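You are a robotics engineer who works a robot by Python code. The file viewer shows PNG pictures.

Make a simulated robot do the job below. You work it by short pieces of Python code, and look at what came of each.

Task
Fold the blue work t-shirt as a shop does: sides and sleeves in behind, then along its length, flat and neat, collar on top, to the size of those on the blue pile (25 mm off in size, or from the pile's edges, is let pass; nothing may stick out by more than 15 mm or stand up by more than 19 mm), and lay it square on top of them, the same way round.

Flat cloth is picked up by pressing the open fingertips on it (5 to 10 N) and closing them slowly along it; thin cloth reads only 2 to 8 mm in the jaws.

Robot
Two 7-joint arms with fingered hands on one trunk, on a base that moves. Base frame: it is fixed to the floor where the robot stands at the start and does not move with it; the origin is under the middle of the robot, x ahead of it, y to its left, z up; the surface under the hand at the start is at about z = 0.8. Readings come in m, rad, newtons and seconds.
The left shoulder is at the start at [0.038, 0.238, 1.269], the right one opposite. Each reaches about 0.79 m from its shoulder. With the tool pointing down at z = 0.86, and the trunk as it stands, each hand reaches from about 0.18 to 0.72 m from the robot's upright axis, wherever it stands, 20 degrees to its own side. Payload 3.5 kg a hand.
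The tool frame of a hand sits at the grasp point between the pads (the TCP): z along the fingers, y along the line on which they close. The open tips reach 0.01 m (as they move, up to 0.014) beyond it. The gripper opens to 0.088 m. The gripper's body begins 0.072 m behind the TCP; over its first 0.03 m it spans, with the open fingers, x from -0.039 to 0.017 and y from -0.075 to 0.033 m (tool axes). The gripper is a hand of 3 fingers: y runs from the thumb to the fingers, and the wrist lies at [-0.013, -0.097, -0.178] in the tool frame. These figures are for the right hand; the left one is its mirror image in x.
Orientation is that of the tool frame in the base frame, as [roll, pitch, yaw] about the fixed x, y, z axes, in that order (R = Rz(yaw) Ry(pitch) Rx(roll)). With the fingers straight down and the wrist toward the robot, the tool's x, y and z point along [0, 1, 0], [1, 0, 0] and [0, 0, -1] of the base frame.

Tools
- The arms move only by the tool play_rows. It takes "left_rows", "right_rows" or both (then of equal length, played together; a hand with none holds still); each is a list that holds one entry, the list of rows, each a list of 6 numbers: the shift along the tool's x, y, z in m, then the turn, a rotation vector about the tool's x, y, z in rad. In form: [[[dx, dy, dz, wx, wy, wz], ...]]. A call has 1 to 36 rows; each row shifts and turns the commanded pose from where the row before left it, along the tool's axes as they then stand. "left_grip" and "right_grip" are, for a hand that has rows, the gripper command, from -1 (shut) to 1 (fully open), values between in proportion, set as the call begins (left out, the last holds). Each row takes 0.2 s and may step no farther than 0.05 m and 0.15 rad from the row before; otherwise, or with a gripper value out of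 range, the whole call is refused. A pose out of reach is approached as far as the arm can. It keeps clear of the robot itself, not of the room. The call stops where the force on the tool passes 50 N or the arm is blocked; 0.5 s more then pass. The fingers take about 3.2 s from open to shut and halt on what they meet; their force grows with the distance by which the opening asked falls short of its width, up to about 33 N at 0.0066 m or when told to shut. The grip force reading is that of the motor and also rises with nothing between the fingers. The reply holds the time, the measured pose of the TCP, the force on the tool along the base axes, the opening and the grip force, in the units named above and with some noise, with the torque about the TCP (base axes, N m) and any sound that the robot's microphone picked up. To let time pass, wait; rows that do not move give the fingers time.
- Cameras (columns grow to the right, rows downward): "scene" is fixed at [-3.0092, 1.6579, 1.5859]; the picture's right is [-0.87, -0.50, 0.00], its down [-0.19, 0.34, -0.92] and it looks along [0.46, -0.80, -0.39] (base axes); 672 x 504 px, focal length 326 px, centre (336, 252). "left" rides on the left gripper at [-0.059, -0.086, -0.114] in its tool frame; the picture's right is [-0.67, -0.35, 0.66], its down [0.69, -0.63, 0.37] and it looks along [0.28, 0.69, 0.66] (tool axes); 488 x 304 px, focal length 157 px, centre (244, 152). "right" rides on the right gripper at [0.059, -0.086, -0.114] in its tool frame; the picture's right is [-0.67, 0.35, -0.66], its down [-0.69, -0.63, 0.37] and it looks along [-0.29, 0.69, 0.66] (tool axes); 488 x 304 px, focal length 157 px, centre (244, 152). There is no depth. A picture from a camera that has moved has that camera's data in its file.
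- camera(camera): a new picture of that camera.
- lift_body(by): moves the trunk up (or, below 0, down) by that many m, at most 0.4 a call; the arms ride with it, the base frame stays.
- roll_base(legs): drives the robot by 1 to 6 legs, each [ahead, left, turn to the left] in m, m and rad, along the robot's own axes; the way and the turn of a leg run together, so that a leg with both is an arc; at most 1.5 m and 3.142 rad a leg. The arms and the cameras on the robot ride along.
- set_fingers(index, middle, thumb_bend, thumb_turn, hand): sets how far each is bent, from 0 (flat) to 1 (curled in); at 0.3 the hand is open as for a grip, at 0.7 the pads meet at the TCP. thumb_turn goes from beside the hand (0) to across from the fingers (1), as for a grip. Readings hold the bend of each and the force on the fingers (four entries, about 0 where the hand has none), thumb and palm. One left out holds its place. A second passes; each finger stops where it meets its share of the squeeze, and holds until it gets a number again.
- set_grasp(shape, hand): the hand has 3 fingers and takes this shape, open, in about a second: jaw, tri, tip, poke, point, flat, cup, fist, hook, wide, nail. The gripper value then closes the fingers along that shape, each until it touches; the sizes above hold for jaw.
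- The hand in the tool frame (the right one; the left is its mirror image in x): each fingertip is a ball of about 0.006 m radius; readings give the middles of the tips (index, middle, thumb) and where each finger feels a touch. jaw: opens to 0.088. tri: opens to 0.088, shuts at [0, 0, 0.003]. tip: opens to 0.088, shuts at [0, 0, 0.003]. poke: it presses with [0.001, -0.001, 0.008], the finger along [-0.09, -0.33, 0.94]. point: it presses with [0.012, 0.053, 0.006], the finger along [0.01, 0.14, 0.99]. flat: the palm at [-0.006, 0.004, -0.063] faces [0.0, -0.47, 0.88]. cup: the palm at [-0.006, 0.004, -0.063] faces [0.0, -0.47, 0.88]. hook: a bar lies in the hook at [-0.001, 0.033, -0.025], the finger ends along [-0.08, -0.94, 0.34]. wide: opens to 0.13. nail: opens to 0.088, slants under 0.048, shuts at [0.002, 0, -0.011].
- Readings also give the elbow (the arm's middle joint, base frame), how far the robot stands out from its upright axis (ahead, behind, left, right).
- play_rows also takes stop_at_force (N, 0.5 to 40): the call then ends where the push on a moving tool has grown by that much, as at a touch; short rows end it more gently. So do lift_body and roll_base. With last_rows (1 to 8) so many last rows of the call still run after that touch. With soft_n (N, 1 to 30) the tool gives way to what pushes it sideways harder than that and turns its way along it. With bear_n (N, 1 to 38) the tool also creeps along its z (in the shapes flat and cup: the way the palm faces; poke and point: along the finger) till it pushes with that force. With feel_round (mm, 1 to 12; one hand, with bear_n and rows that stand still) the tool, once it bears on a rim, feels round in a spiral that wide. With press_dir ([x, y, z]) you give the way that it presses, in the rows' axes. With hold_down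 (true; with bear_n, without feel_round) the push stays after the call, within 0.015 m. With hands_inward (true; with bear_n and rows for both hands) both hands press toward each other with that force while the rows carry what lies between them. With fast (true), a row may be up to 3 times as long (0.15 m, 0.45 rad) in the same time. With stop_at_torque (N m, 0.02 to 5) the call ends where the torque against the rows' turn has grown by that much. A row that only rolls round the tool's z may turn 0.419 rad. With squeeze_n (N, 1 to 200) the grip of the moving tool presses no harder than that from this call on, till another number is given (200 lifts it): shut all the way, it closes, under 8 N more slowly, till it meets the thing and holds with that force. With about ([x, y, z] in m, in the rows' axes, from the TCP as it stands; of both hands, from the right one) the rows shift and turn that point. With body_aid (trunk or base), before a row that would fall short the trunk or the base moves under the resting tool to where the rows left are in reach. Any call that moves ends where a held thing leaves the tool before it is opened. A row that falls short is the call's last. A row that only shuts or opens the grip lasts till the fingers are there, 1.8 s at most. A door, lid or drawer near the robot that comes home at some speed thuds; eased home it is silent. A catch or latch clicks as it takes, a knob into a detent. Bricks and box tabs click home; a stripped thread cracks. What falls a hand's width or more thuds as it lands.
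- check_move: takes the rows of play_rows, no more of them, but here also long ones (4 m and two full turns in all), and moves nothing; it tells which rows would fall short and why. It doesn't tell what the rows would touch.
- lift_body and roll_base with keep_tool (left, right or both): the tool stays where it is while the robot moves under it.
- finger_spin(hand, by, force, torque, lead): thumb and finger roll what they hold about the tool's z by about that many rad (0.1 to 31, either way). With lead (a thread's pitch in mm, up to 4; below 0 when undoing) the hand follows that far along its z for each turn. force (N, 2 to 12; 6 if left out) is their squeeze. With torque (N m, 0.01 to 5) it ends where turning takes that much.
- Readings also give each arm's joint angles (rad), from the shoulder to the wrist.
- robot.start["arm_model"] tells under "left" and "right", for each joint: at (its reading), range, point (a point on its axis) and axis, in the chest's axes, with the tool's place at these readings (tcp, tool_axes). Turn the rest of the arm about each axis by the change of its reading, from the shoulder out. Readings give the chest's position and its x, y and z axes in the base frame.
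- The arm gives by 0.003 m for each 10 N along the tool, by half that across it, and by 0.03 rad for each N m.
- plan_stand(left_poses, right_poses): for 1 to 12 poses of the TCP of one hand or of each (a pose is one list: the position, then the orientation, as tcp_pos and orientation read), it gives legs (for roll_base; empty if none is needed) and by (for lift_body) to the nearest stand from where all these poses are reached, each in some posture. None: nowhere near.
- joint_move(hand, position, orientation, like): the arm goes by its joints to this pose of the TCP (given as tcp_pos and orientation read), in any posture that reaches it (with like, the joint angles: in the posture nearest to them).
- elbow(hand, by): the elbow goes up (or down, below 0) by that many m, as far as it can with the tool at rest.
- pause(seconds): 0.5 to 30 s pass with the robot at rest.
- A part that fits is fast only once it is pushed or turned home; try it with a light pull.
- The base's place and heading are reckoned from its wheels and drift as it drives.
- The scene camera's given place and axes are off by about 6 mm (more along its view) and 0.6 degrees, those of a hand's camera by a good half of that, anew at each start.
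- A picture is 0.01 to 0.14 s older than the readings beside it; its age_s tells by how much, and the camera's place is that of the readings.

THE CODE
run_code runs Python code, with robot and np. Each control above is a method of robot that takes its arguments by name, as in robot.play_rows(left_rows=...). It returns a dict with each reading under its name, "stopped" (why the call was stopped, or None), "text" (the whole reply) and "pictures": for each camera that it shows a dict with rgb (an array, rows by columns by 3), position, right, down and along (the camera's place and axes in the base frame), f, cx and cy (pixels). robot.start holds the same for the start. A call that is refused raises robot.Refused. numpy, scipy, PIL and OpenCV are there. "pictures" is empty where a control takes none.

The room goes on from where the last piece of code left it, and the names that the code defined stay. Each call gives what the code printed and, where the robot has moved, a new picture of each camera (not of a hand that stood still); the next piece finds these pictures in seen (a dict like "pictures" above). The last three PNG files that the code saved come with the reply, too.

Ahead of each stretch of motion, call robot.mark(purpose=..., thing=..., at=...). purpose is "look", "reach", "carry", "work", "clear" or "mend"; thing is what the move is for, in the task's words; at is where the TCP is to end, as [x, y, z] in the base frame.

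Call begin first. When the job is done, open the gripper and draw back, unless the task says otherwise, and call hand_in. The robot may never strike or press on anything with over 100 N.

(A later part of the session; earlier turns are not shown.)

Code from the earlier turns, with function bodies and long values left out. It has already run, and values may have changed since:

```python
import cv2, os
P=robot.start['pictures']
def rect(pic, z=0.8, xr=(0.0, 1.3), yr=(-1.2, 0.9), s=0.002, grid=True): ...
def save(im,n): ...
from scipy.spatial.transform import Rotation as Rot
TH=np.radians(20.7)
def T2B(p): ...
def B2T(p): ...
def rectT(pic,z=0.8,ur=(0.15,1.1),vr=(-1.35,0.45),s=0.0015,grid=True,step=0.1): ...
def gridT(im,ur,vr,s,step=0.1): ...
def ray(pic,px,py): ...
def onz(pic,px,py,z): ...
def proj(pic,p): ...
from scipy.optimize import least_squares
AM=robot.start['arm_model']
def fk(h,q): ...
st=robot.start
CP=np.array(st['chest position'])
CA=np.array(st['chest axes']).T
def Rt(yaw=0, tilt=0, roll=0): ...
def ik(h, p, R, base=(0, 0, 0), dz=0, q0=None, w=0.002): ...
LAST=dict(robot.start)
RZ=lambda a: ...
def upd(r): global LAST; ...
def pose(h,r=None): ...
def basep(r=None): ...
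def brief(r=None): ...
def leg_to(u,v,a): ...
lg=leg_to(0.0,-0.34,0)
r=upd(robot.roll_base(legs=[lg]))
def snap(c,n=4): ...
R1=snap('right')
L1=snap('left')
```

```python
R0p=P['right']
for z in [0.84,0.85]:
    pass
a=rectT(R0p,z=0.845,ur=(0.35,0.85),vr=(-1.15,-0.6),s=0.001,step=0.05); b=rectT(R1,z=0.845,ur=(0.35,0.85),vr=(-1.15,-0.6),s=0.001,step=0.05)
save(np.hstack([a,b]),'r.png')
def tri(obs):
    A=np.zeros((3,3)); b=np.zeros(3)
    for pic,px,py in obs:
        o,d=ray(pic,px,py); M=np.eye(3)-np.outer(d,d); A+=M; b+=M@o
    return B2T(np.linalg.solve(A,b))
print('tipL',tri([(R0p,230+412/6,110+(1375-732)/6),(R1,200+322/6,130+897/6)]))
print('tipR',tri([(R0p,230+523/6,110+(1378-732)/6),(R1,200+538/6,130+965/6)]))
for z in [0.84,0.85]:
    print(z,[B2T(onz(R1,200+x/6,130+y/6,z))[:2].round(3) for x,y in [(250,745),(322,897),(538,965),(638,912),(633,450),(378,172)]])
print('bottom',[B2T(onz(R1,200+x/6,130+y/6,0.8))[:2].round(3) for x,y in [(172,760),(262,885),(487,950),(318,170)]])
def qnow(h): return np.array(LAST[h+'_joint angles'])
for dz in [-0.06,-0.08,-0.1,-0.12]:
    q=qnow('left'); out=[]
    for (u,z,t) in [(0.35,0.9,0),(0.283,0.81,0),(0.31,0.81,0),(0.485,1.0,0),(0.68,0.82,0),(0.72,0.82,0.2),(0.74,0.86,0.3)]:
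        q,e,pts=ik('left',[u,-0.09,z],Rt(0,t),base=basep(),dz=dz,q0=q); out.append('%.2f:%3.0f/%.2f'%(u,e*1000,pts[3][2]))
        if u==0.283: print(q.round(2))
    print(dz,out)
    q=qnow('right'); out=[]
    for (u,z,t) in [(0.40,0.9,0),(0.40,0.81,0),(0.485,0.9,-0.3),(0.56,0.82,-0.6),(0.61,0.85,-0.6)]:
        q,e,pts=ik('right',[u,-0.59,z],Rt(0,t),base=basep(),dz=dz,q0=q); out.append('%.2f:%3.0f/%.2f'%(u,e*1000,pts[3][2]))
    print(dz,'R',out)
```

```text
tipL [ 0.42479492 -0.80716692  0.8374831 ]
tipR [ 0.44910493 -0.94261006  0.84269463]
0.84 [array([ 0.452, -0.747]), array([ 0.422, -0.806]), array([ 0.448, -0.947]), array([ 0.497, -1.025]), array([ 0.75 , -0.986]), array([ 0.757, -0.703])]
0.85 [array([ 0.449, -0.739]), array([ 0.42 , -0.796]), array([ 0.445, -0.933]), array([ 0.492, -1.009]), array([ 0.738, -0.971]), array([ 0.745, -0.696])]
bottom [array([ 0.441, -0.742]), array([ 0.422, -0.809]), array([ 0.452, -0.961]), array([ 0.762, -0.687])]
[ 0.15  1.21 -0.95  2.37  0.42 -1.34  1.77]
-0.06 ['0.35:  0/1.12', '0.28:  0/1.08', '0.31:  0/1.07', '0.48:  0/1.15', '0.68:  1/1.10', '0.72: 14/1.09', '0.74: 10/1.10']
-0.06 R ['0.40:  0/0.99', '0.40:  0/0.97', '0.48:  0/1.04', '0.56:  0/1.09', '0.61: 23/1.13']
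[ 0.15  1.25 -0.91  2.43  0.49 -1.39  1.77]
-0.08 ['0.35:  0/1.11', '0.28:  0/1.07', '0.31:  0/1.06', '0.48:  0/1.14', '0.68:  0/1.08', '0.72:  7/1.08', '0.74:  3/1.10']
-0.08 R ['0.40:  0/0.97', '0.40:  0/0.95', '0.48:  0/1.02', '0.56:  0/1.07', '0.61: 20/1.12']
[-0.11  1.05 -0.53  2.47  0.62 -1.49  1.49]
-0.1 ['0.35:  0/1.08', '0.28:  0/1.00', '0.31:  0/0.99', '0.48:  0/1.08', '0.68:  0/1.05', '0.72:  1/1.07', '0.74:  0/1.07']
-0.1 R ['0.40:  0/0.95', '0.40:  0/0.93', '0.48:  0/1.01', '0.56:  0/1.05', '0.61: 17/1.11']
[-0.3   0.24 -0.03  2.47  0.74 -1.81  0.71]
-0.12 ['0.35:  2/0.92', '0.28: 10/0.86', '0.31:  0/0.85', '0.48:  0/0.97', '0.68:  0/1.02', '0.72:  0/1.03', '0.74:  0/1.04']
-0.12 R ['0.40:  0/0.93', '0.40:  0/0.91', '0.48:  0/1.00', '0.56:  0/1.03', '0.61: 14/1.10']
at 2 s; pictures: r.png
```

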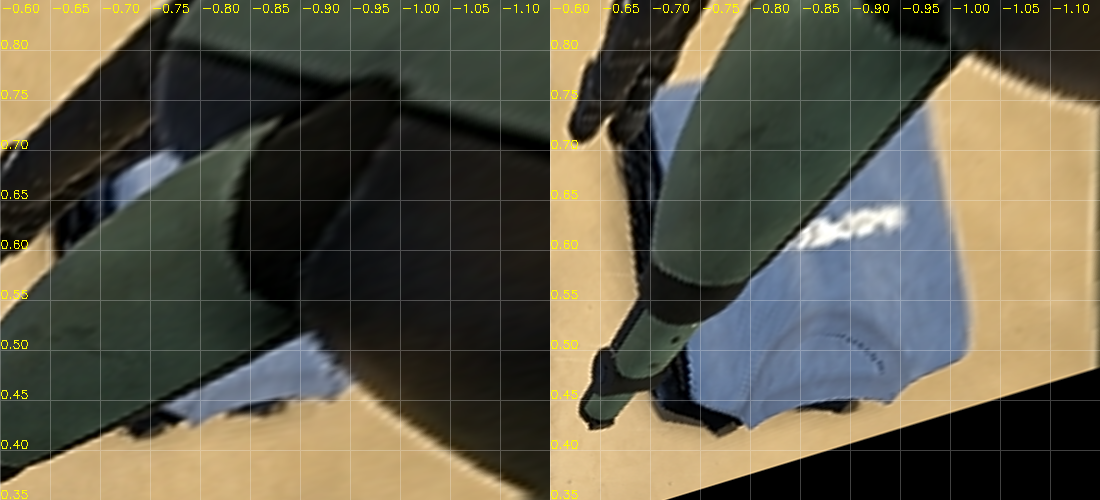

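```python
from scipy.interpolate import CubicSpline, PchipInterpolator
from scipy.spatial.transform import Slerp
def ang(R):
    e=Rot.from_matrix(R@Rt().T).as_euler('xyz'); return np.array([e[2],-e[1],e[0]])  # yaw,tilt,roll
def cur(h):
    p,R=pose(h); return np.r_[p,ang(R)]
def ease(n):
    t=np.arange(1,n+1)/n; return 0.35*t+0.65*(0.5-0.5*np.cos(np.pi*t))
def path(h,wps,n,ts=None,start=None):
    W=np.array([cur(h) if start is None else start]+[list(w)+[0]*(6-len(w)) for w in wps],float)
    if ts is None:
        d=np.linalg.norm(np.diff(W[:,:3],axis=0),axis=1)+0.1*np.linalg.norm(np.diff(W[:,3:],axis=0),axis=1)+1e-6
        ts=np.r_[0,np.cumsum(d)/d.sum()]
    return PchipInterpolator(ts,W)(ease(n))
def rows(h,pts,start=None):
    if start is None: p,R=pose(h)
    else: p,R=np.array(start[:3]),Rt(*start[3:])
    out=[]
    for w in pts:
        R2=Rt(*w[3:6]); out.append([float(x) for x in np.r_[R.T@(w[:3]-p),Rot.from_matrix(R.T@R2).as_rotvec()]]); p,R=np.array(w[:3]),R2
    return out
def G(gap): return float(np.clip(gap/0.088*2-1,-1,1))
def mkargs(L=None,R=None):
    a={}
    if L is not None: a['left_rows']=[rows('left',L)]
    if R is not None: a['right_rows']=[rows('right',R)]
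    return a
def chk(L=None,R=None):
    a=mkargs(L,R)
    for k,v in a.items():
        v=np.array(v[0]); print(k,'max step',np.linalg.norm(v[:,:3],axis=1).max().round(3),np.linalg.norm(v[:,3:],axis=1).max().round(3))
    t=robot.check_move(**a)['text']; print(t); return t
def play(L=None,R=None,lg=None,rg=None,**kw):
    a=mkargs(L,R)
    if lg is not None: a['left_grip']=G(lg)
    if rg is not None: a['right_grip']=G(rg)
    r=upd(robot.play_rows(**a,**kw)); brief(); return r
def mark(pu,th,at): robot.mark(purpose=pu,thing=th,at=[float(x) for x in T2B(np.array(at[:3],float))])
mark('reach','near sleeve and hem of the blue work t-shirt',[0.29,-0.09,0.865])
upd(robot.lift_body(by=-0.08)); brief()
Lp=path('left',[[0.292,-0.09,0.865]],10); Rp=path('right',[[0.405,-0.592,0.865]],10)
t=chk(Lp,Rp)
```

```text
t 3.9 stopped None base [-0.007 -0.346 -0.01 ] chest z 1.1812
left [ 0.4325 -0.1684  1.0001] roll,tilt,yaw [ 0.    -0.002 -0.009] F [-1.3  2.  -0.5] gap 0.0876 gf 0.1 ff [0.0, 0.0, 0.0, 0.0, 0.0, 0.1] elb [0.253 0.12  1.167] q [1.154, 1.199, -0.972, 2.351, 1.456, -1.806, 1.953]
right [ 0.4331 -0.5329  0.9923] roll,tilt,yaw [-0.002 -0.001 -0.009] F [-0.5  0.8  1.2] gap 0.0876 gf 0.0 ff [0.0, 0.0, 0.0, 0.0, 0.0, 0.1] elb [ 0.24  -0.812  1.124] q [0.984, 1.114, -0.796, 2.332, 1.449, -1.93, 1.908]
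left_rows max step 0.028 0.001
right_rows max step 0.019 0.001
left hand would fall short: row 5, 6, 7, 8, 9, 10 (row 5: joint 4 at its end (1 is at the shoulder); short by 0.008 m and 0.0 rad; the last pose is in reach with the trunk moved by 0.05 m; with body_aid the robot looks for a place from which the rows are in reach)
left fingertips at the last pose, as now bent (base frame): [[0.352, 0.031, 0.863], [0.348, 0.044, 0.862], [0.258, 0.0, 0.864]]
right fingertips at the last pose, as now bent (base frame): [[0.631, -0.388, 0.864], [0.636, -0.401, 0.863], [0.54, -0.428, 0.865]]
at 4 s; pictures: scene, right, left
```

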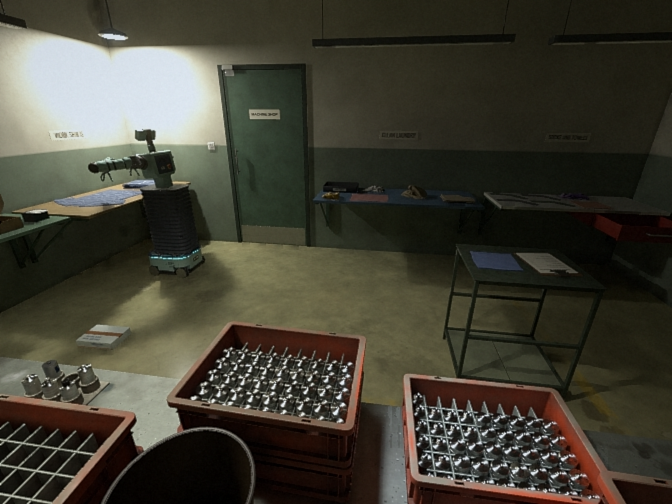

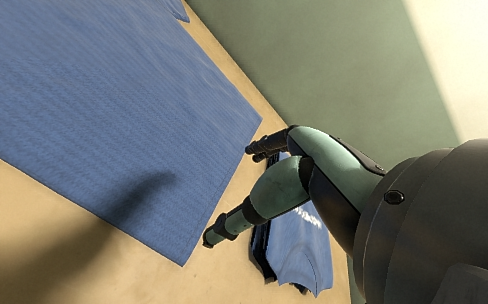

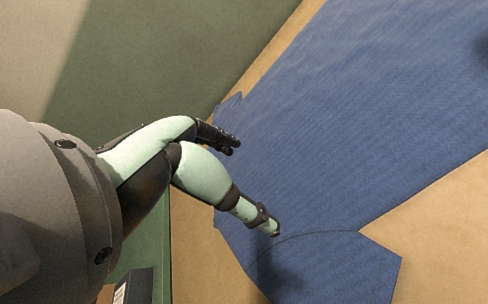

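```python
for wps in ([[0.37,-0.11,0.875,-0.15,-0.1],[0.295,-0.09,0.835,-0.25,-0.1]],
            [[0.37,-0.11,0.875,-0.15,-0.1],[0.295,-0.09,0.835,-0.25,-0.1],[0.283,-0.088,0.808,-0.25,0]],
            [[0.37,-0.11,0.875,-0.15,-0.1],[0.295,-0.09,0.835,-0.4,-0.1],[0.283,-0.088,0.808,-0.4,0]],
            [[0.37,-0.11,0.875,0,-0.1],[0.295,-0.09,0.835,0,-0.1],[0.283,-0.088,0.808,0,0]]):
    chk(path('left',wps,14))
L2=snap('left'); R2=snap('right')
save(rectT(L2,ur=(0.2,0.6),vr=(-0.3,0.15),s=0.0006,step=0.05),'l.png')
save(rectT(R2,ur=(0.3,0.9),vr=(-1.1,-0.4),s=0.0008,step=0.05),'r.png')
```

```text
left_rows max step 0.022 0.026
every row is in reach
left fingertips at the last pose, as now bent (base frame): [[0.357, 0.02, 0.829], [0.356, 0.034, 0.827], [0.258, 0.014, 0.839]]
left_rows max step 0.028 0.046
every row is in reach
left fingertips at the last pose, as now bent (base frame): [[0.345, 0.017, 0.806], [0.345, 0.031, 0.805], [0.246, 0.011, 0.807]]
left_rows max step 0.025 0.088
every row is in reach
left fingertips at the last pose, as now bent (base frame): [[0.345, 0.01, 0.806], [0.346, 0.024, 0.805], [0.246, 0.019, 0.807]]
left_rows max step 0.029 0.044
every row is in reach
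left fingertips at the last pose, as now bent (base frame): [[0.343, 0.029, 0.806], [0.339, 0.043, 0.805], [0.249, -0.001, 0.807]]
at 4 s; pictures: scene, l.png, r.png
```

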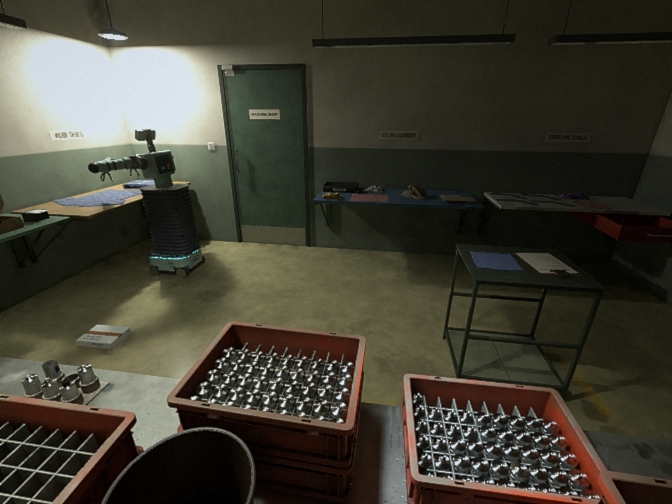

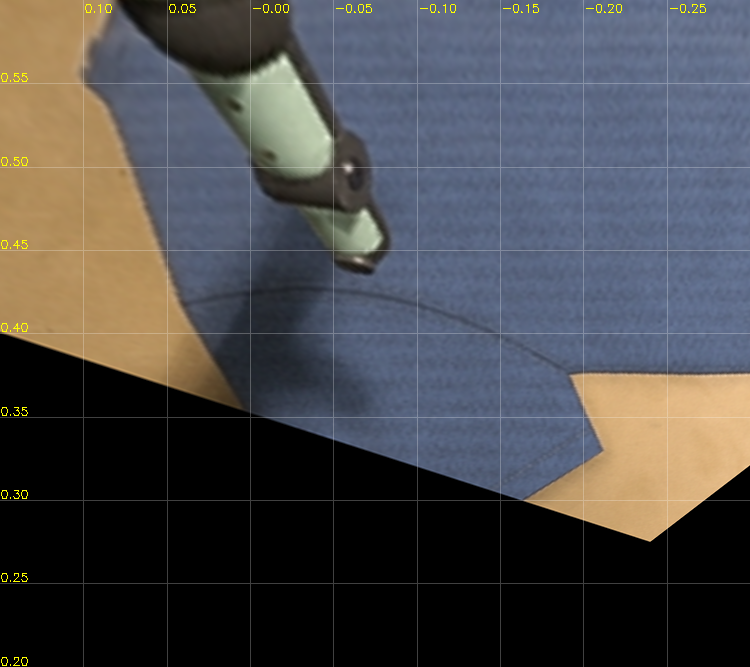

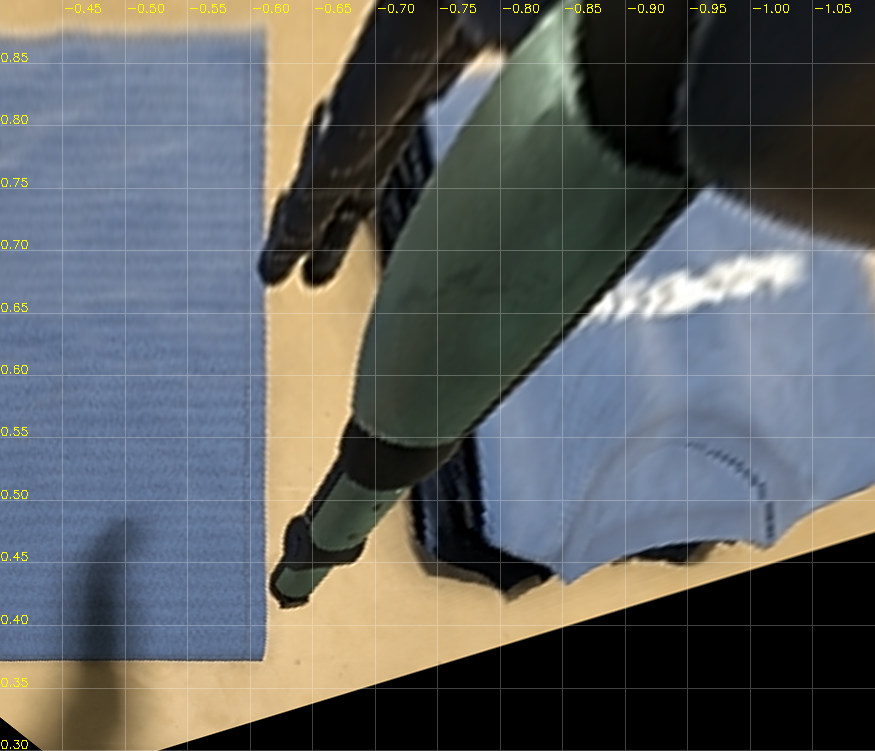

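```python
Lp=path('left',[[0.37,-0.115,0.88,-0.12,-0.1],[0.292,-0.095,0.832,-0.2,-0.06]],12); Rp=path('right',[[0.408,-0.583,0.88],[0.404,-0.592,0.832]],12)
t=chk(Lp,Rp)
if 'short' not in t:
    r=play(Lp,Rp,lg=0.042,rg=0.042); print(r['left_fingertips'],r['right_fingertips'])
    L3=snap('left'); R3=snap('right')
    save(np.hstack([rectT(L3,ur=(0.2,0.45),vr=(-0.25,0.05),s=0.0005,step=0.05),rectT(R3,ur=(0.3,0.55),vr=(-0.72,-0.45),s=0.0005,step=0.05)]),'l.png')
```

```text
left_rows max step 0.026 0.026
right_rows max step 0.02 0.002
every row is in reach
left fingertips at the last pose, as now bent (base frame): [[0.356, 0.016, 0.828], [0.354, 0.03, 0.826], [0.258, 0.005, 0.834]]
right fingertips at the last pose, as now bent (base frame): [[0.63, -0.389, 0.83], [0.636, -0.401, 0.829], [0.539, -0.428, 0.832]]
t 7.5 stopped None base [-0.007 -0.347 -0.01 ] chest z 1.182
left [ 0.2924 -0.0959  0.8312] roll,tilt,yaw [-0.002 -0.063 -0.202] F [-0.8 -0.3 -1.2] gap 0.0415 gf 0.0 ff [0.0, 0.0, 0.1, 0.0, 0.0, 0.0] elb [0.083 0.181 1.091] q [0.173, 1.34, -0.787, 2.508, 0.653, -1.272, 1.515]
right [ 0.4025 -0.5913  0.8331] roll,tilt,yaw [-0.    -0.004 -0.   ] F [ 0.6 -0.8  0.8] gap 0.0418 gf 0.0 ff [0.1, 0.0, 0.0, 0.0, 0.1, 0.0] elb [ 0.148 -0.841  1.056] q [0.489, 1.141, -0.85, 2.229, 0.796, -1.419, 1.621]
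[[-0.0047, 0.0266, 0.0037], [0.0089, 0.0274, 0.0027], [-0.0009, -0.0282, 0.0028]] [[0.0053, 0.0273, 0.0041], [-0.0089, 0.0265, 0.0025], [0.0003, -0.0285, 0.0035]]
Traceback (most recent call last):
  File "code10", line 7, in <module>
    save(np.hstack([rectT(L3,ur=(0.2,0.45),vr=(-0.25,0.05),s=0.0005,step=0.05),rectT(R3,ur=(0.3,0.55),vr=(-0.72,-0.45),s=0.0005,step=0.05)]),'l.png')
         ~~~~~~~~~^^^^^^^^^^^^^^^^^^^^^^^^^^^^^^^^^^^^^^^^^^^^^^^^^^^^^^^^^^^^^^^^^^^^^^^^^^^^^^^^^^^^^^^^^^^^^^^^^^^^^^^^^^^^^^^^^^^^^^^^^^
ValueError: all the input array dimensions except for the concatenation axis must match exactly, but along dimension 0, the array at index 0 has size 500 and the array at index 1 has size 501
at 7 s; pictures: scene, right, left
```

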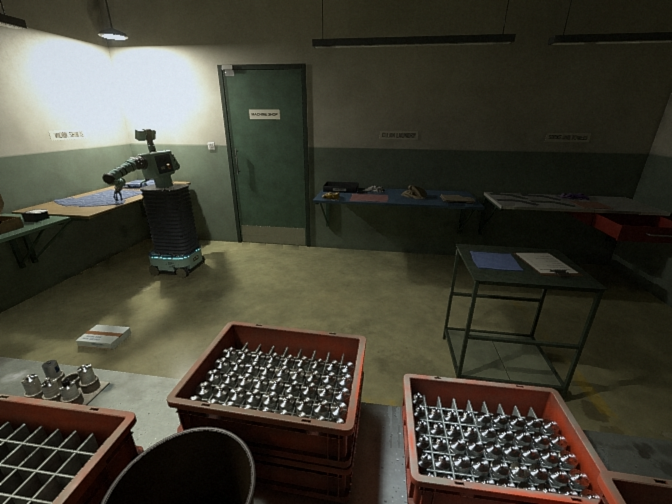

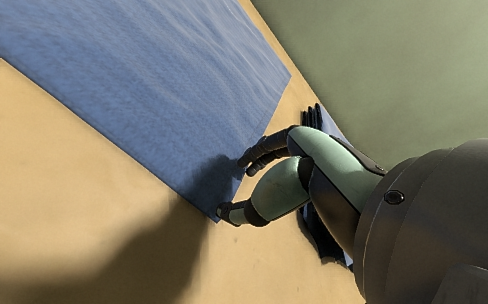

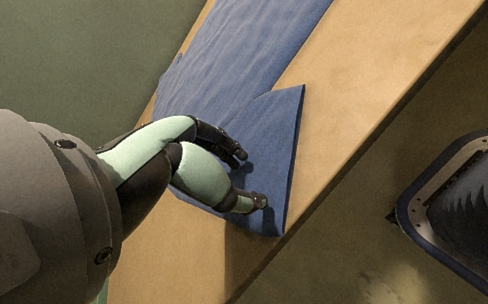

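```python
def hs(*ims):
    H=max(i.shape[0] for i in ims); return np.hstack([np.pad(i,((0,H-i.shape[0]),(0,4),(0,0))) for i in ims])
def tips(h):
    p,R=pose(h); return p+np.array(LAST[h+'_fingertips'])@R.T
def view(pic,ur,vr,s,z=0.802,pts=None,step=0.05,gam=0.8):
    q=dict(pic); q['rgb']=(255*(pic['rgb']/255.)**gam).astype(np.uint8)
    im=rectT(q,z=z,ur=ur,vr=vr,s=s,step=step)
    if pts is not None:
        for p in pts: cv2.circle(im,(int((vr[1]-p[1])/s),int((ur[1]-p[0])/s)),max(2,int(0.006/s)),(255,0,0),1)
    return im
def zoom(pic,x0,x1,y0,y1,f=4,gam=0.7):
    return cv2.resize((255*(pic['rgb'][y0:y1,x0:x1]/255.)**gam).astype(np.uint8),None,fx=f,fy=f,interpolation=cv2.INTER_CUBIC)
save(hs(view(L3,(0.2,0.45),(-0.25,0.05),0.0005,pts=tips('left')),view(R3,(0.3,0.55),(-0.72,-0.45),0.0005,pts=tips('right'))),'l.png')
save(hs(zoom(L3,190,330,70,260),zoom(R3,170,350,80,270)),'r.png')
# trunk front
for px,py in [(423,205),(445,165),(460,250),(430,235)]:
    print([B2T(onz(L3,px,py,z)).round(3) for z in (0.3,0.6,0.8)])
```

```text
[array([ 0.176, -0.24 ,  0.3  ]), array([ 0.189, -0.192,  0.6  ]), array([ 0.198, -0.161,  0.8  ])]
[array([ 0.2 , -0.36,  0.3 ]), array([ 0.202, -0.257,  0.6  ]), array([ 0.203, -0.189,  0.8  ])]
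[array([ 0.083, -0.192,  0.3  ]), array([ 0.139, -0.166,  0.6  ]), array([ 0.176, -0.15 ,  0.8  ])]
[array([ 0.13 , -0.183,  0.3  ]), array([ 0.164, -0.162,  0.6  ]), array([ 0.187, -0.148,  0.8  ])]
at 7 s; pictures: l.png, r.png
```

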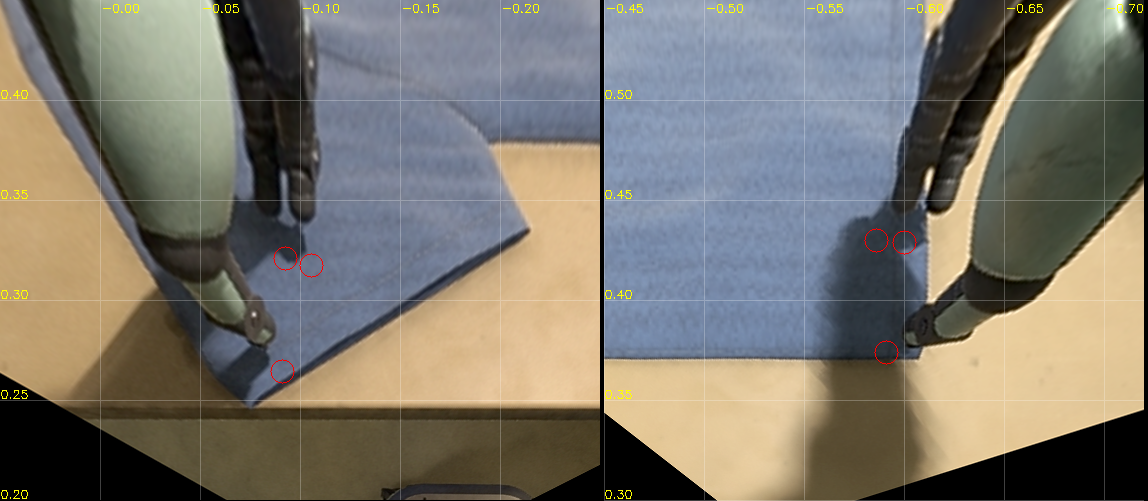

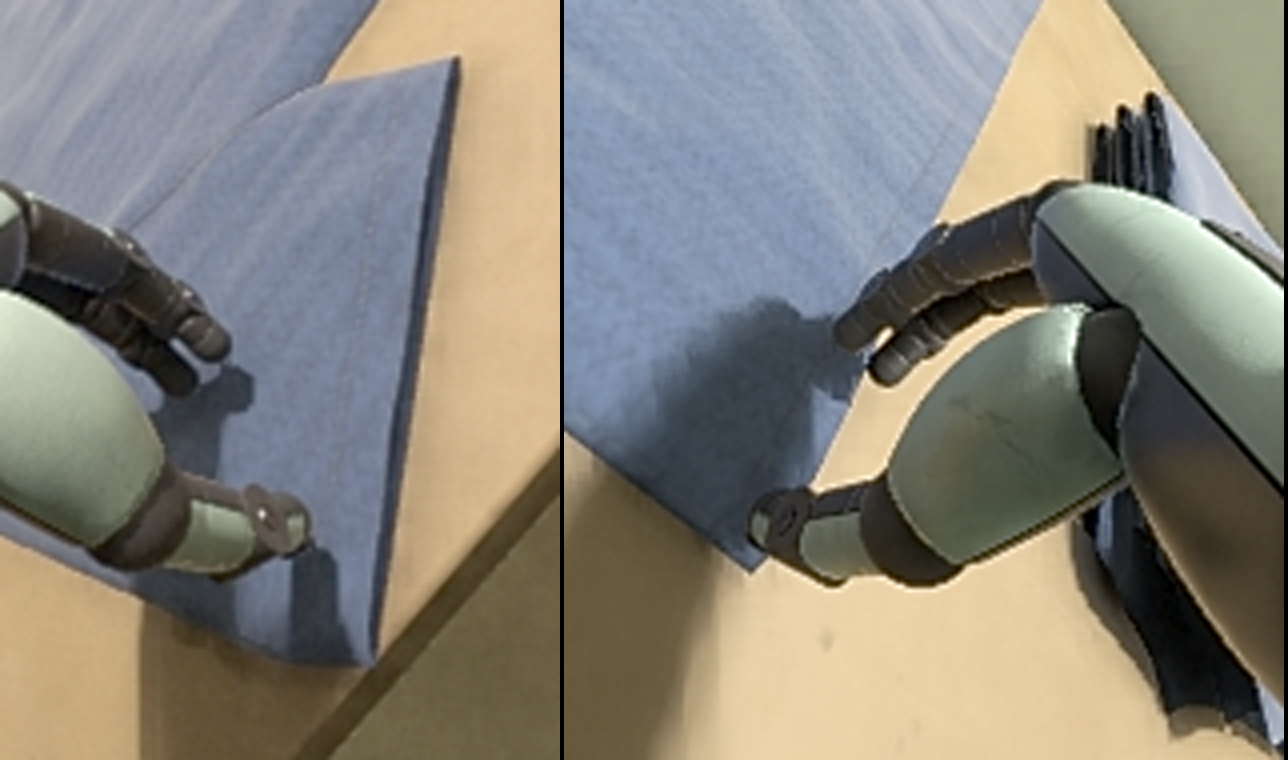

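```python
def hold(pts,k): return np.vstack([pts]+[pts[-1:]]*k)
Lp=hold(path('left',[[0.291,-0.088,0.824,-0.2,0]],3),7); Rp=hold(path('right',[[0.405,-0.590,0.826]],3),7)
r=play(Lp,Rp,bear_n=7); print(tips('left').round(4),tips('right').round(4)); print(r['text'][-600:])
```

```text
t 9.7 stopped None base [-0.007 -0.347 -0.01 ] chest z 1.182
left [ 0.2914 -0.0884  0.8112] roll,tilt,yaw [ 0.     0.004 -0.194] F [-1.   0.2  8.1] gap 0.0415 gf 0.0 ff [0.0, 0.0, 0.0, 0.0, 0.1, 0.0] elb [0.064 0.18  1.083] q [0.07, 1.319, -0.785, 2.459, 0.442, -1.161, 1.517]
right [ 0.4048 -0.5897  0.8185] roll,tilt,yaw [ 0.002  0.004 -0.   ] F [0.3 1.  2.7] gap 0.0418 gf 0.1 ff [0.0, 0.0, 0.0, 0.0, 0.0, 0.0] elb [ 0.147 -0.836  1.046] q [0.475, 1.108, -0.866, 2.189, 0.74, -1.388, 1.609]
[[ 0.3166 -0.0981  0.8076]
 [ 0.3188 -0.0845  0.8081]
 [ 0.2635 -0.0838  0.8083]] [[ 0.4321 -0.5844  0.8145]
 [ 0.4313 -0.5986  0.8161]
 [ 0.3763 -0.5894  0.8149]]
, 0.0]
right_fingertips: [[0.0053, 0.0273, 0.0041], [-0.0089, 0.0265, 0.0025], [0.0003, -0.0285, 0.0035]]
right_joint angles: [0.475, 1.108, -0.866, 2.189, 0.74, -1.388, 1.609]
right_elbow: [0.433, -0.73, 1.046]
left joints allow a turn about the tool's z of: [0.698, -1.745]
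right joints allow a turn about the tool's z of: [1.047, -0.873]
trunk travel left (down, up): [-0.257, 0.197]
robot x, y, heading: [0.1162, -0.3266, 0.351]
stands out: [0.47, 0.23, 0.6, 0.56]
chest position: [0.1194, -0.325, 1.182]
chest axes: [[0.933, 0.3446, -0.1042], [-0.3464, 0.9381, 0.0005], [0.0979, 0.0356, 0.9946]]
at 10 s; pictures: scene, right, left
```

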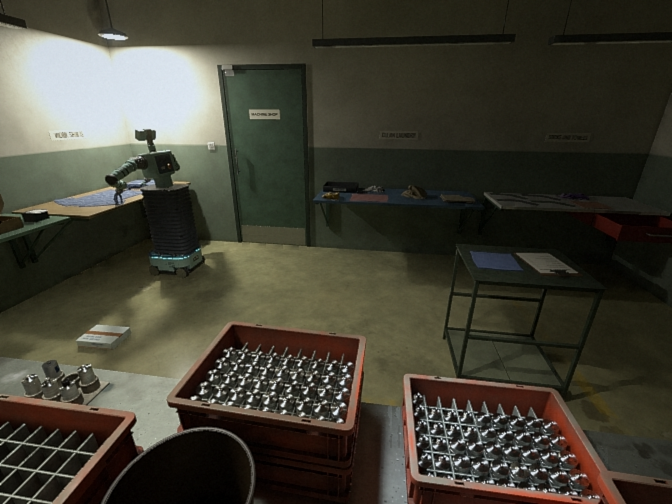

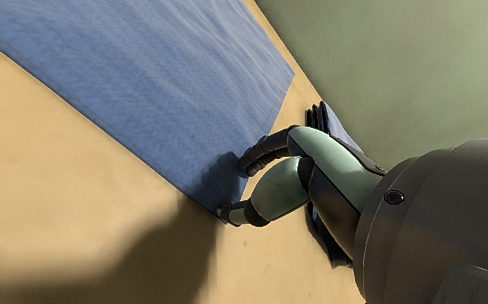

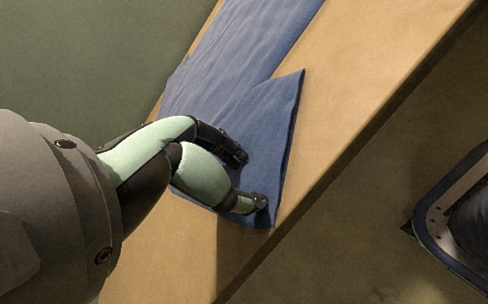

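```python
Rp=hold(path('right',[[0.405,-0.590,0.8135]],2),5)
r=play(None,Rp,bear_n=7); print(tips('right').round(4)); print([l for l in r['text'].split('\n') if 'mean' in l or 'touch' in l or 'feel' in l])
save(hs(zoom(snap('left'),190,330,70,260),zoom(snap('right'),170,350,80,270)),'r.png')
```

```text
t 11.7 stopped None base [-0.007 -0.347 -0.01 ] chest z 1.182
left [ 0.2911 -0.0885  0.8112] roll,tilt,yaw [-0.     0.007 -0.194] F [-0.5  0.5  7.1] gap 0.0415 gf 0.0 ff [0.0, 0.0, 0.1, 0.0, 0.0, 0.0] elb [0.064 0.18  1.082] q [0.068, 1.316, -0.785, 2.459, 0.436, -1.162, 1.518]
right [ 0.4054 -0.5898  0.8115] roll,tilt,yaw [-0.     0.002 -0.   ] F [-1.2 -0.7  6.4] gap 0.0418 gf 0.1 ff [0.0, 0.1, 0.1, 0.1, 0.0, 0.0] elb [ 0.146 -0.835  1.042] q [0.468, 1.096, -0.873, 2.168, 0.723, -1.372, 1.599]
[[ 0.4327 -0.5845  0.8074]
 [ 0.4319 -0.5987  0.809 ]
 [ 0.3769 -0.5895  0.808 ]]
['left_mean force: [-0.83, 0.27, 6.44]', 'right_mean force: [-0.95, 0.09, 3.8]']
at 12 s; pictures: scene, right, r.png
```

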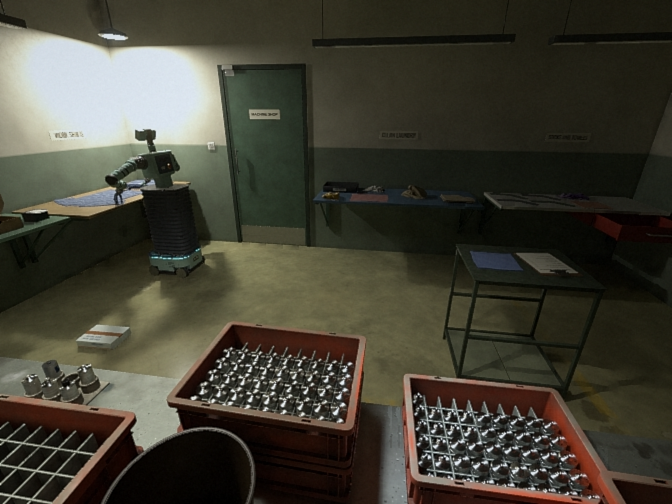

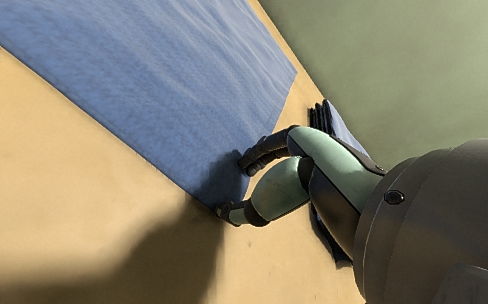

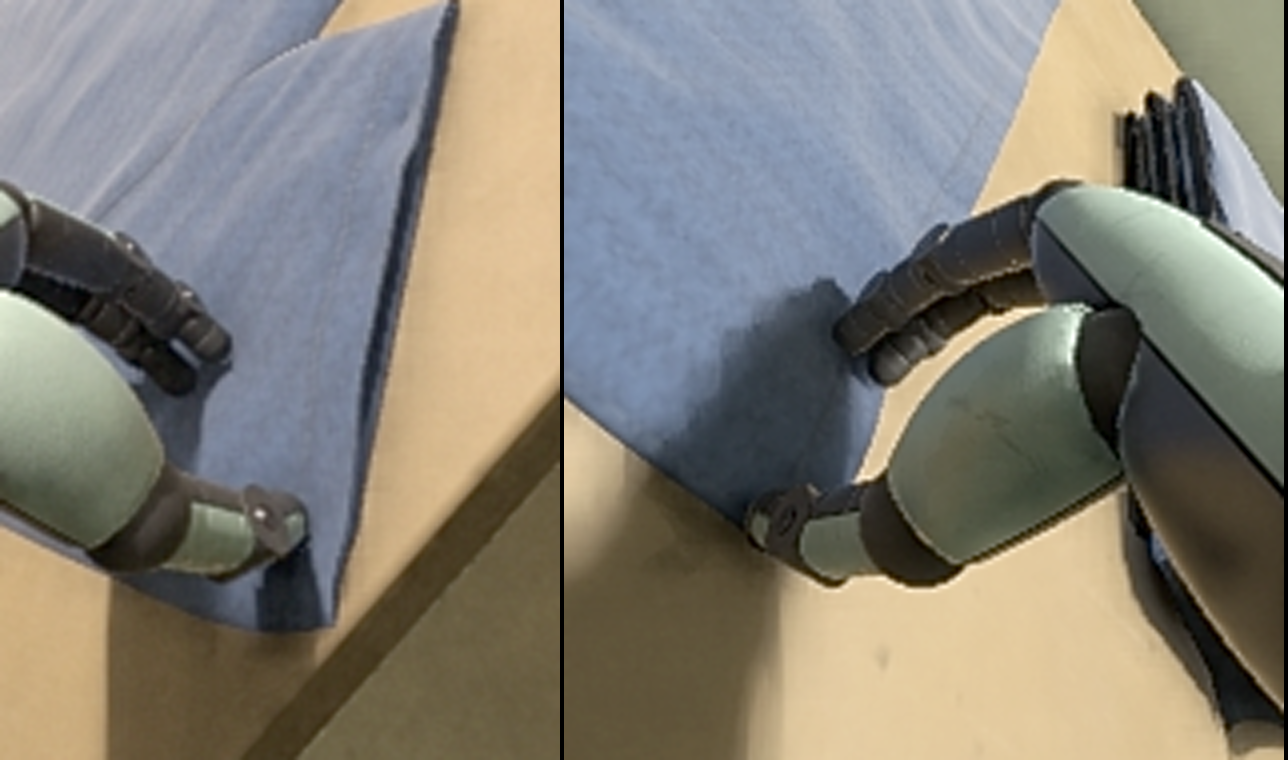

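```python
def raw(L=None,R=None,**kw):
    a={}
    if L is not None: a['left_rows']=[[[float(x) for x in w] for w in L]]
    if R is not None: a['right_rows']=[[[float(x) for x in w] for w in R]]
    r=upd(robot.play_rows(**a,**kw)); brief(); return r
Z=[0,0,0,0,0,0]
rw=[[0,0.0024,0,0,0,0]]*7+[Z]*3
r=raw(rw,rw,left_grip=-1,right_grip=-1,bear_n=7)
print(r['left_fingertips'],r['right_fingertips'])
save(hs(zoom(snap('left'),190,330,70,260),zoom(snap('right'),170,350,80,270)),'r.png')
```

```text
t 14.2 stopped None base [-0.007 -0.347 -0.01 ] chest z 1.1819
left [ 0.3073 -0.0911  0.8114] roll,tilt,yaw [-0.002  0.002 -0.194] F [-0.8 -0.   4.4] gap 0.0 gf 33.5 ff [0.0, 0.0, 0.1, 0.1, 0.0, 0.1] elb [0.074 0.177 1.076] q [0.126, 1.292, -0.787, 2.426, 0.501, -1.175, 1.491]
right [ 0.4218 -0.5896  0.8116] roll,tilt,yaw [ 0.    -0.002 -0.   ] F [0.6 0.7 5.1] gap 0.0 gf 33.0 ff [0.0, 0.0, 0.0, 0.1, 0.0, 0.0] elb [ 0.156 -0.83   1.041] q [0.504, 1.075, -0.871, 2.115, 0.752, -1.358, 1.566]
[[-0.0067, 0.0015, 0.0032], [0.0089, 0.0007, 0.0026], [0.001, -0.0074, 0.0036]] [[0.0054, 0.0019, 0.0046], [-0.0086, 0.0008, 0.0025], [0.0001, -0.0077, 0.0026]]
at 15 s; pictures: scene, right, left, r.png
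```

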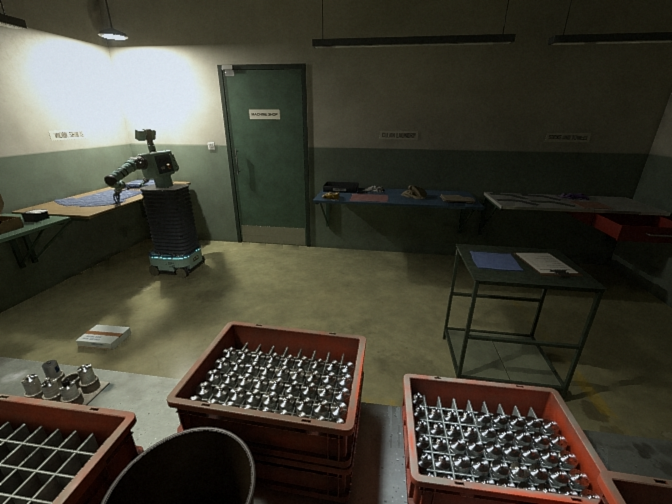

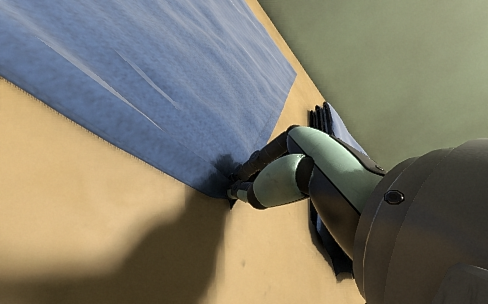

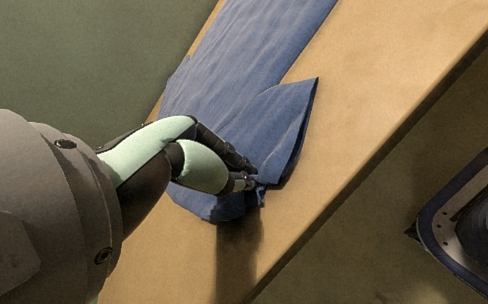

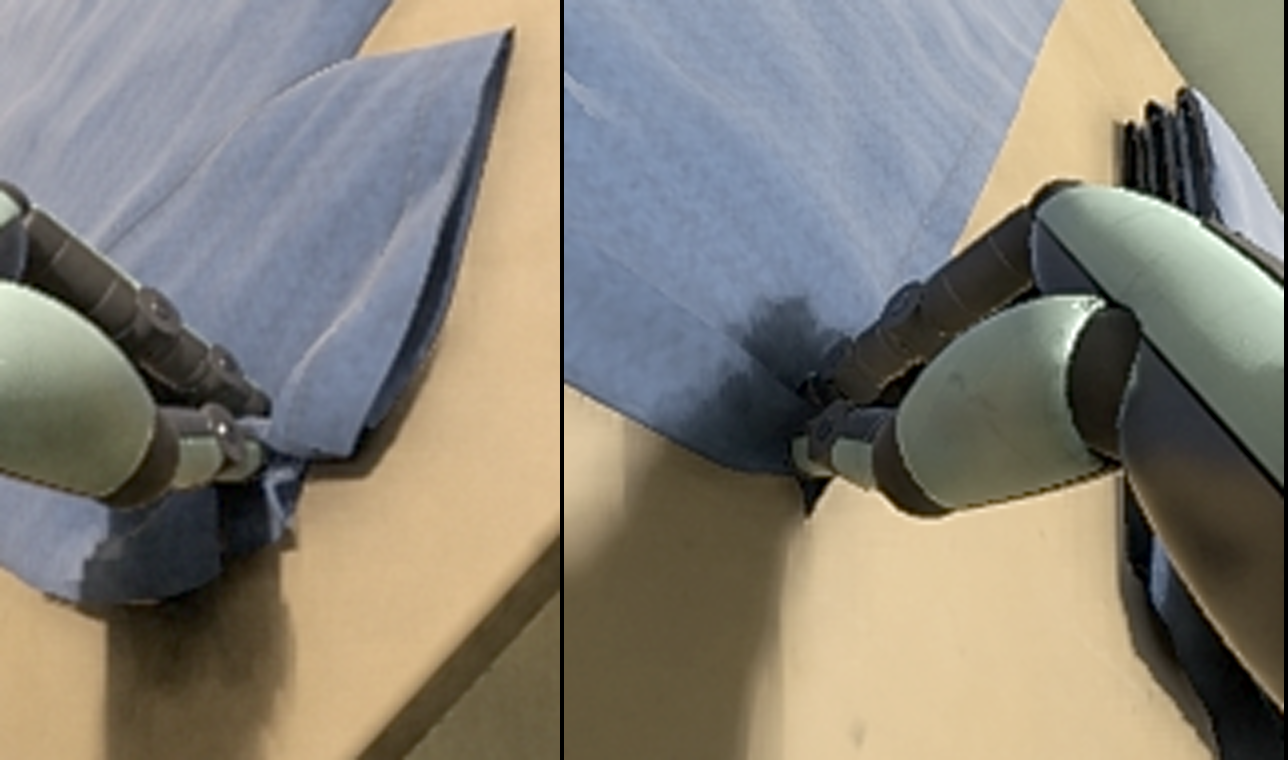

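```python
UF=0.484
def arc(h,uc,rad,H,a0,a1,n,v1=None,angs=None,z0=0.812,lin=False):
    c=cur(h); s=ease(n) if not lin else np.arange(1,n+1)/n
    a=a0+(a1-a0)*s
    pts=np.zeros((n,6)); pts[:,0]=uc-rad*np.cos(a); pts[:,2]=z0+H*np.sin(a)**1.0
    e0=np.array([uc-rad*np.cos(a0),z0+H*np.sin(a0)])
    pts[:,0]+=(c[0]-e0[0])*(1-s); pts[:,2]+=(c[2]-e0[1])*(1-s)
    pts[:,1]=c[1]+((c[1] if v1 is None else v1)-c[1])*s
    an=c[3:] if angs is None else np.array(angs,float)
    pts[:,3:]=c[3:]+(an-c[3:])*s[:,None]
    return pts
Lp=path('left',[[0.335,-0.091,0.865,-0.17,0],[0.40,-0.091,0.925,-0.1,0],[0.484,-0.091,0.955,0,-0.05]],12)
Rp=path('right',[[0.432,-0.590,0.832,0,-0.08],[0.454,-0.590,0.851,0,-0.2],[0.484,-0.590,0.860,0,-0.35]],12)
t=chk(Lp,Rp)
if 'short' not in t:
    mark('work','near side and sleeve of the blue work t-shirt',[0.66,-0.091,0.825])
    r=play(Lp,Rp)
    save(hs(zoom(snap('left'),170,400,20,304,3),zoom(snap('right'),100,350,20,304,3)),'r.png')
```

```text
left_rows max step 0.028 0.027
right_rows max step 0.01 0.041
every row is in reach
left fingertips at the last pose, as now bent (base frame): [[0.488, 0.08, 0.952], [0.482, 0.093, 0.952], [0.477, 0.083, 0.953]]
right fingertips at the last pose, as now bent (base frame): [[0.66, -0.376, 0.854], [0.665, -0.389, 0.855], [0.654, -0.384, 0.858]]
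t 18.6 stopped None base [-0.007 -0.347 -0.01 ] chest z 1.1819
left [ 0.4835 -0.0924  0.955 ] roll,tilt,yaw [-0.002 -0.044 -0.007] F [-0.4  1.2 -0.7] gap 0.0 gf 33.1 ff [0.0, 0.0, 0.1, 0.0, 0.0, 0.0] elb [0.209 0.142 1.117] q [0.813, 1.204, -0.702, 2.098, 1.335, -1.587, 1.482]
right [ 0.4843 -0.5902  0.8586] roll,tilt,yaw [ 0.002 -0.346 -0.001] F [0.5 0.7 2.9] gap 0.0 gf 33.0 ff [0.0, 0.0, 0.0, 0.0, 0.1, 0.0] elb [ 0.239 -0.797  1.08 ] q [0.876, 0.997, -0.883, 1.756, 1.461, -1.599, 1.342]
at 20 s; pictures: scene, right, left, r.png
```

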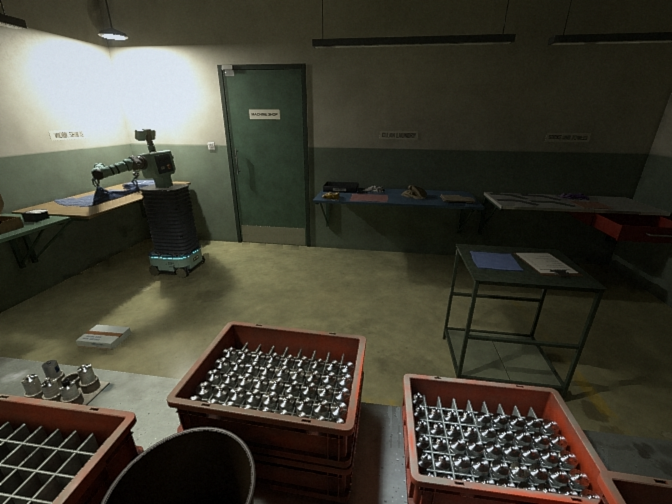

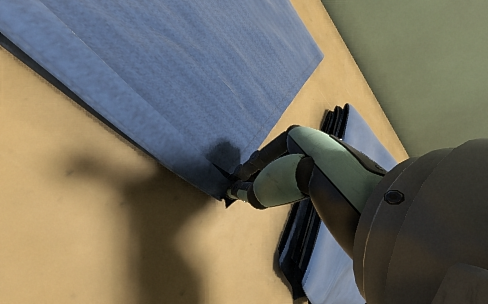

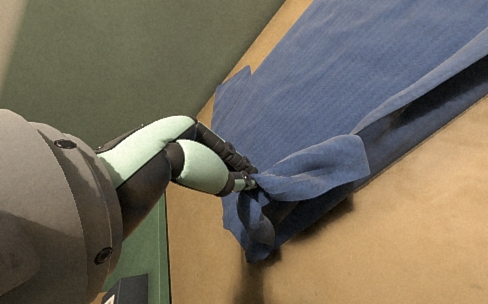

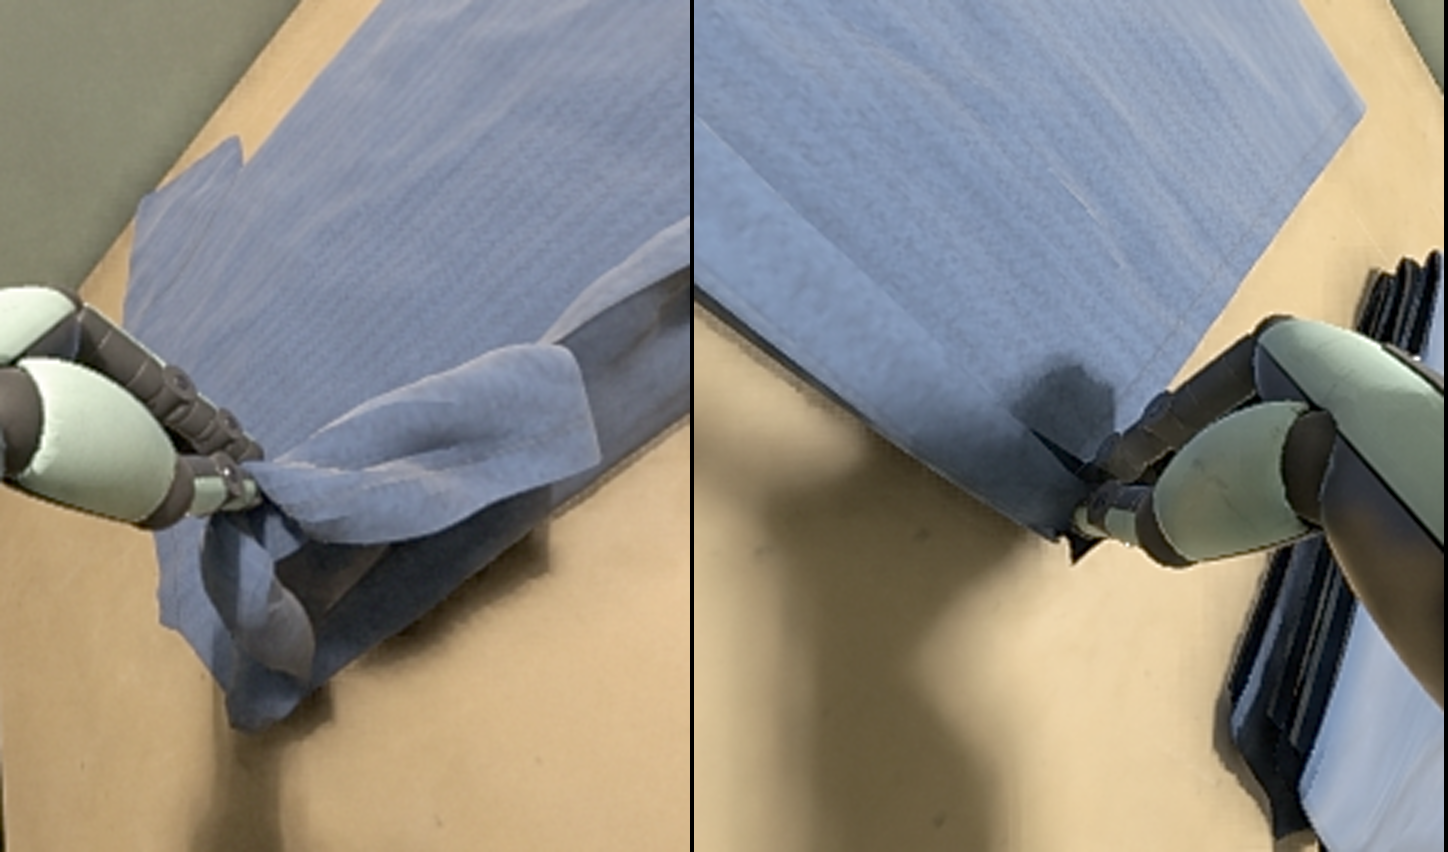

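```python
Lp=path('left',[[0.565,-0.091,0.932,0.08,-0.1],[0.63,-0.091,0.878,0.15,-0.1],[0.658,-0.091,0.832,0.2,-0.1]],12)
Rp=path('right',[[0.514,-0.590,0.854,0,-0.5],[0.537,-0.590,0.840,0,-0.65],[0.548,-0.590,0.825,0,-0.75]],12)
t=chk(Lp,Rp)
if 'short' not in t:
    r=play(Lp,Rp)
    La=snap('left'); Ra=snap('right')
    save(hs(zoom(La,170,488,0,304,3),zoom(Ra,0,300,0,304,3)),'r.png')
    save(hs(view(La,(0.3,1.0),(-0.7,0.2),0.0012),view(Ra,(0.3,1.0),(-0.7,0.2),0.0012)),'l.png')
```

```text
left_rows max step 0.027 0.025
right_rows max step 0.009 0.047
every row is in reach
left fingertips at the last pose, as now bent (base frame): [[0.651, 0.144, 0.829], [0.642, 0.156, 0.829], [0.641, 0.146, 0.829]]
right fingertips at the last pose, as now bent (base frame): [[0.718, -0.354, 0.82], [0.723, -0.367, 0.822], [0.714, -0.361, 0.828]]
t 23.1 stopped None base [-0.007 -0.347 -0.01 ] chest z 1.1819
left [ 0.6576 -0.0895  0.8312] roll,tilt,yaw [ 0.004 -0.102  0.201] F [-1.2  0.2 -0.2] gap 0.0 gf 33.0 ff [0.0, 0.0, 0.0, 0.0, 0.0, 0.1] elb [0.307 0.004 1.062] q [1.051, 0.641, -0.838, 0.984, 1.07, -1.236, 1.096]
right [ 0.5485 -0.5903  0.8247] roll,tilt,yaw [-0.004 -0.754  0.005] F [-2.6  1.1  1.3] gap 0.0 gf 33.2 ff [0.1, 0.0, 0.0, 0.0, 0.1, 0.0] elb [ 0.322 -0.669  1.081] q [1.169, 0.569, -0.942, 0.75, 1.791, -1.824, 0.901]
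at 23 s; pictures: scene, right, left, r.png, l.png
```

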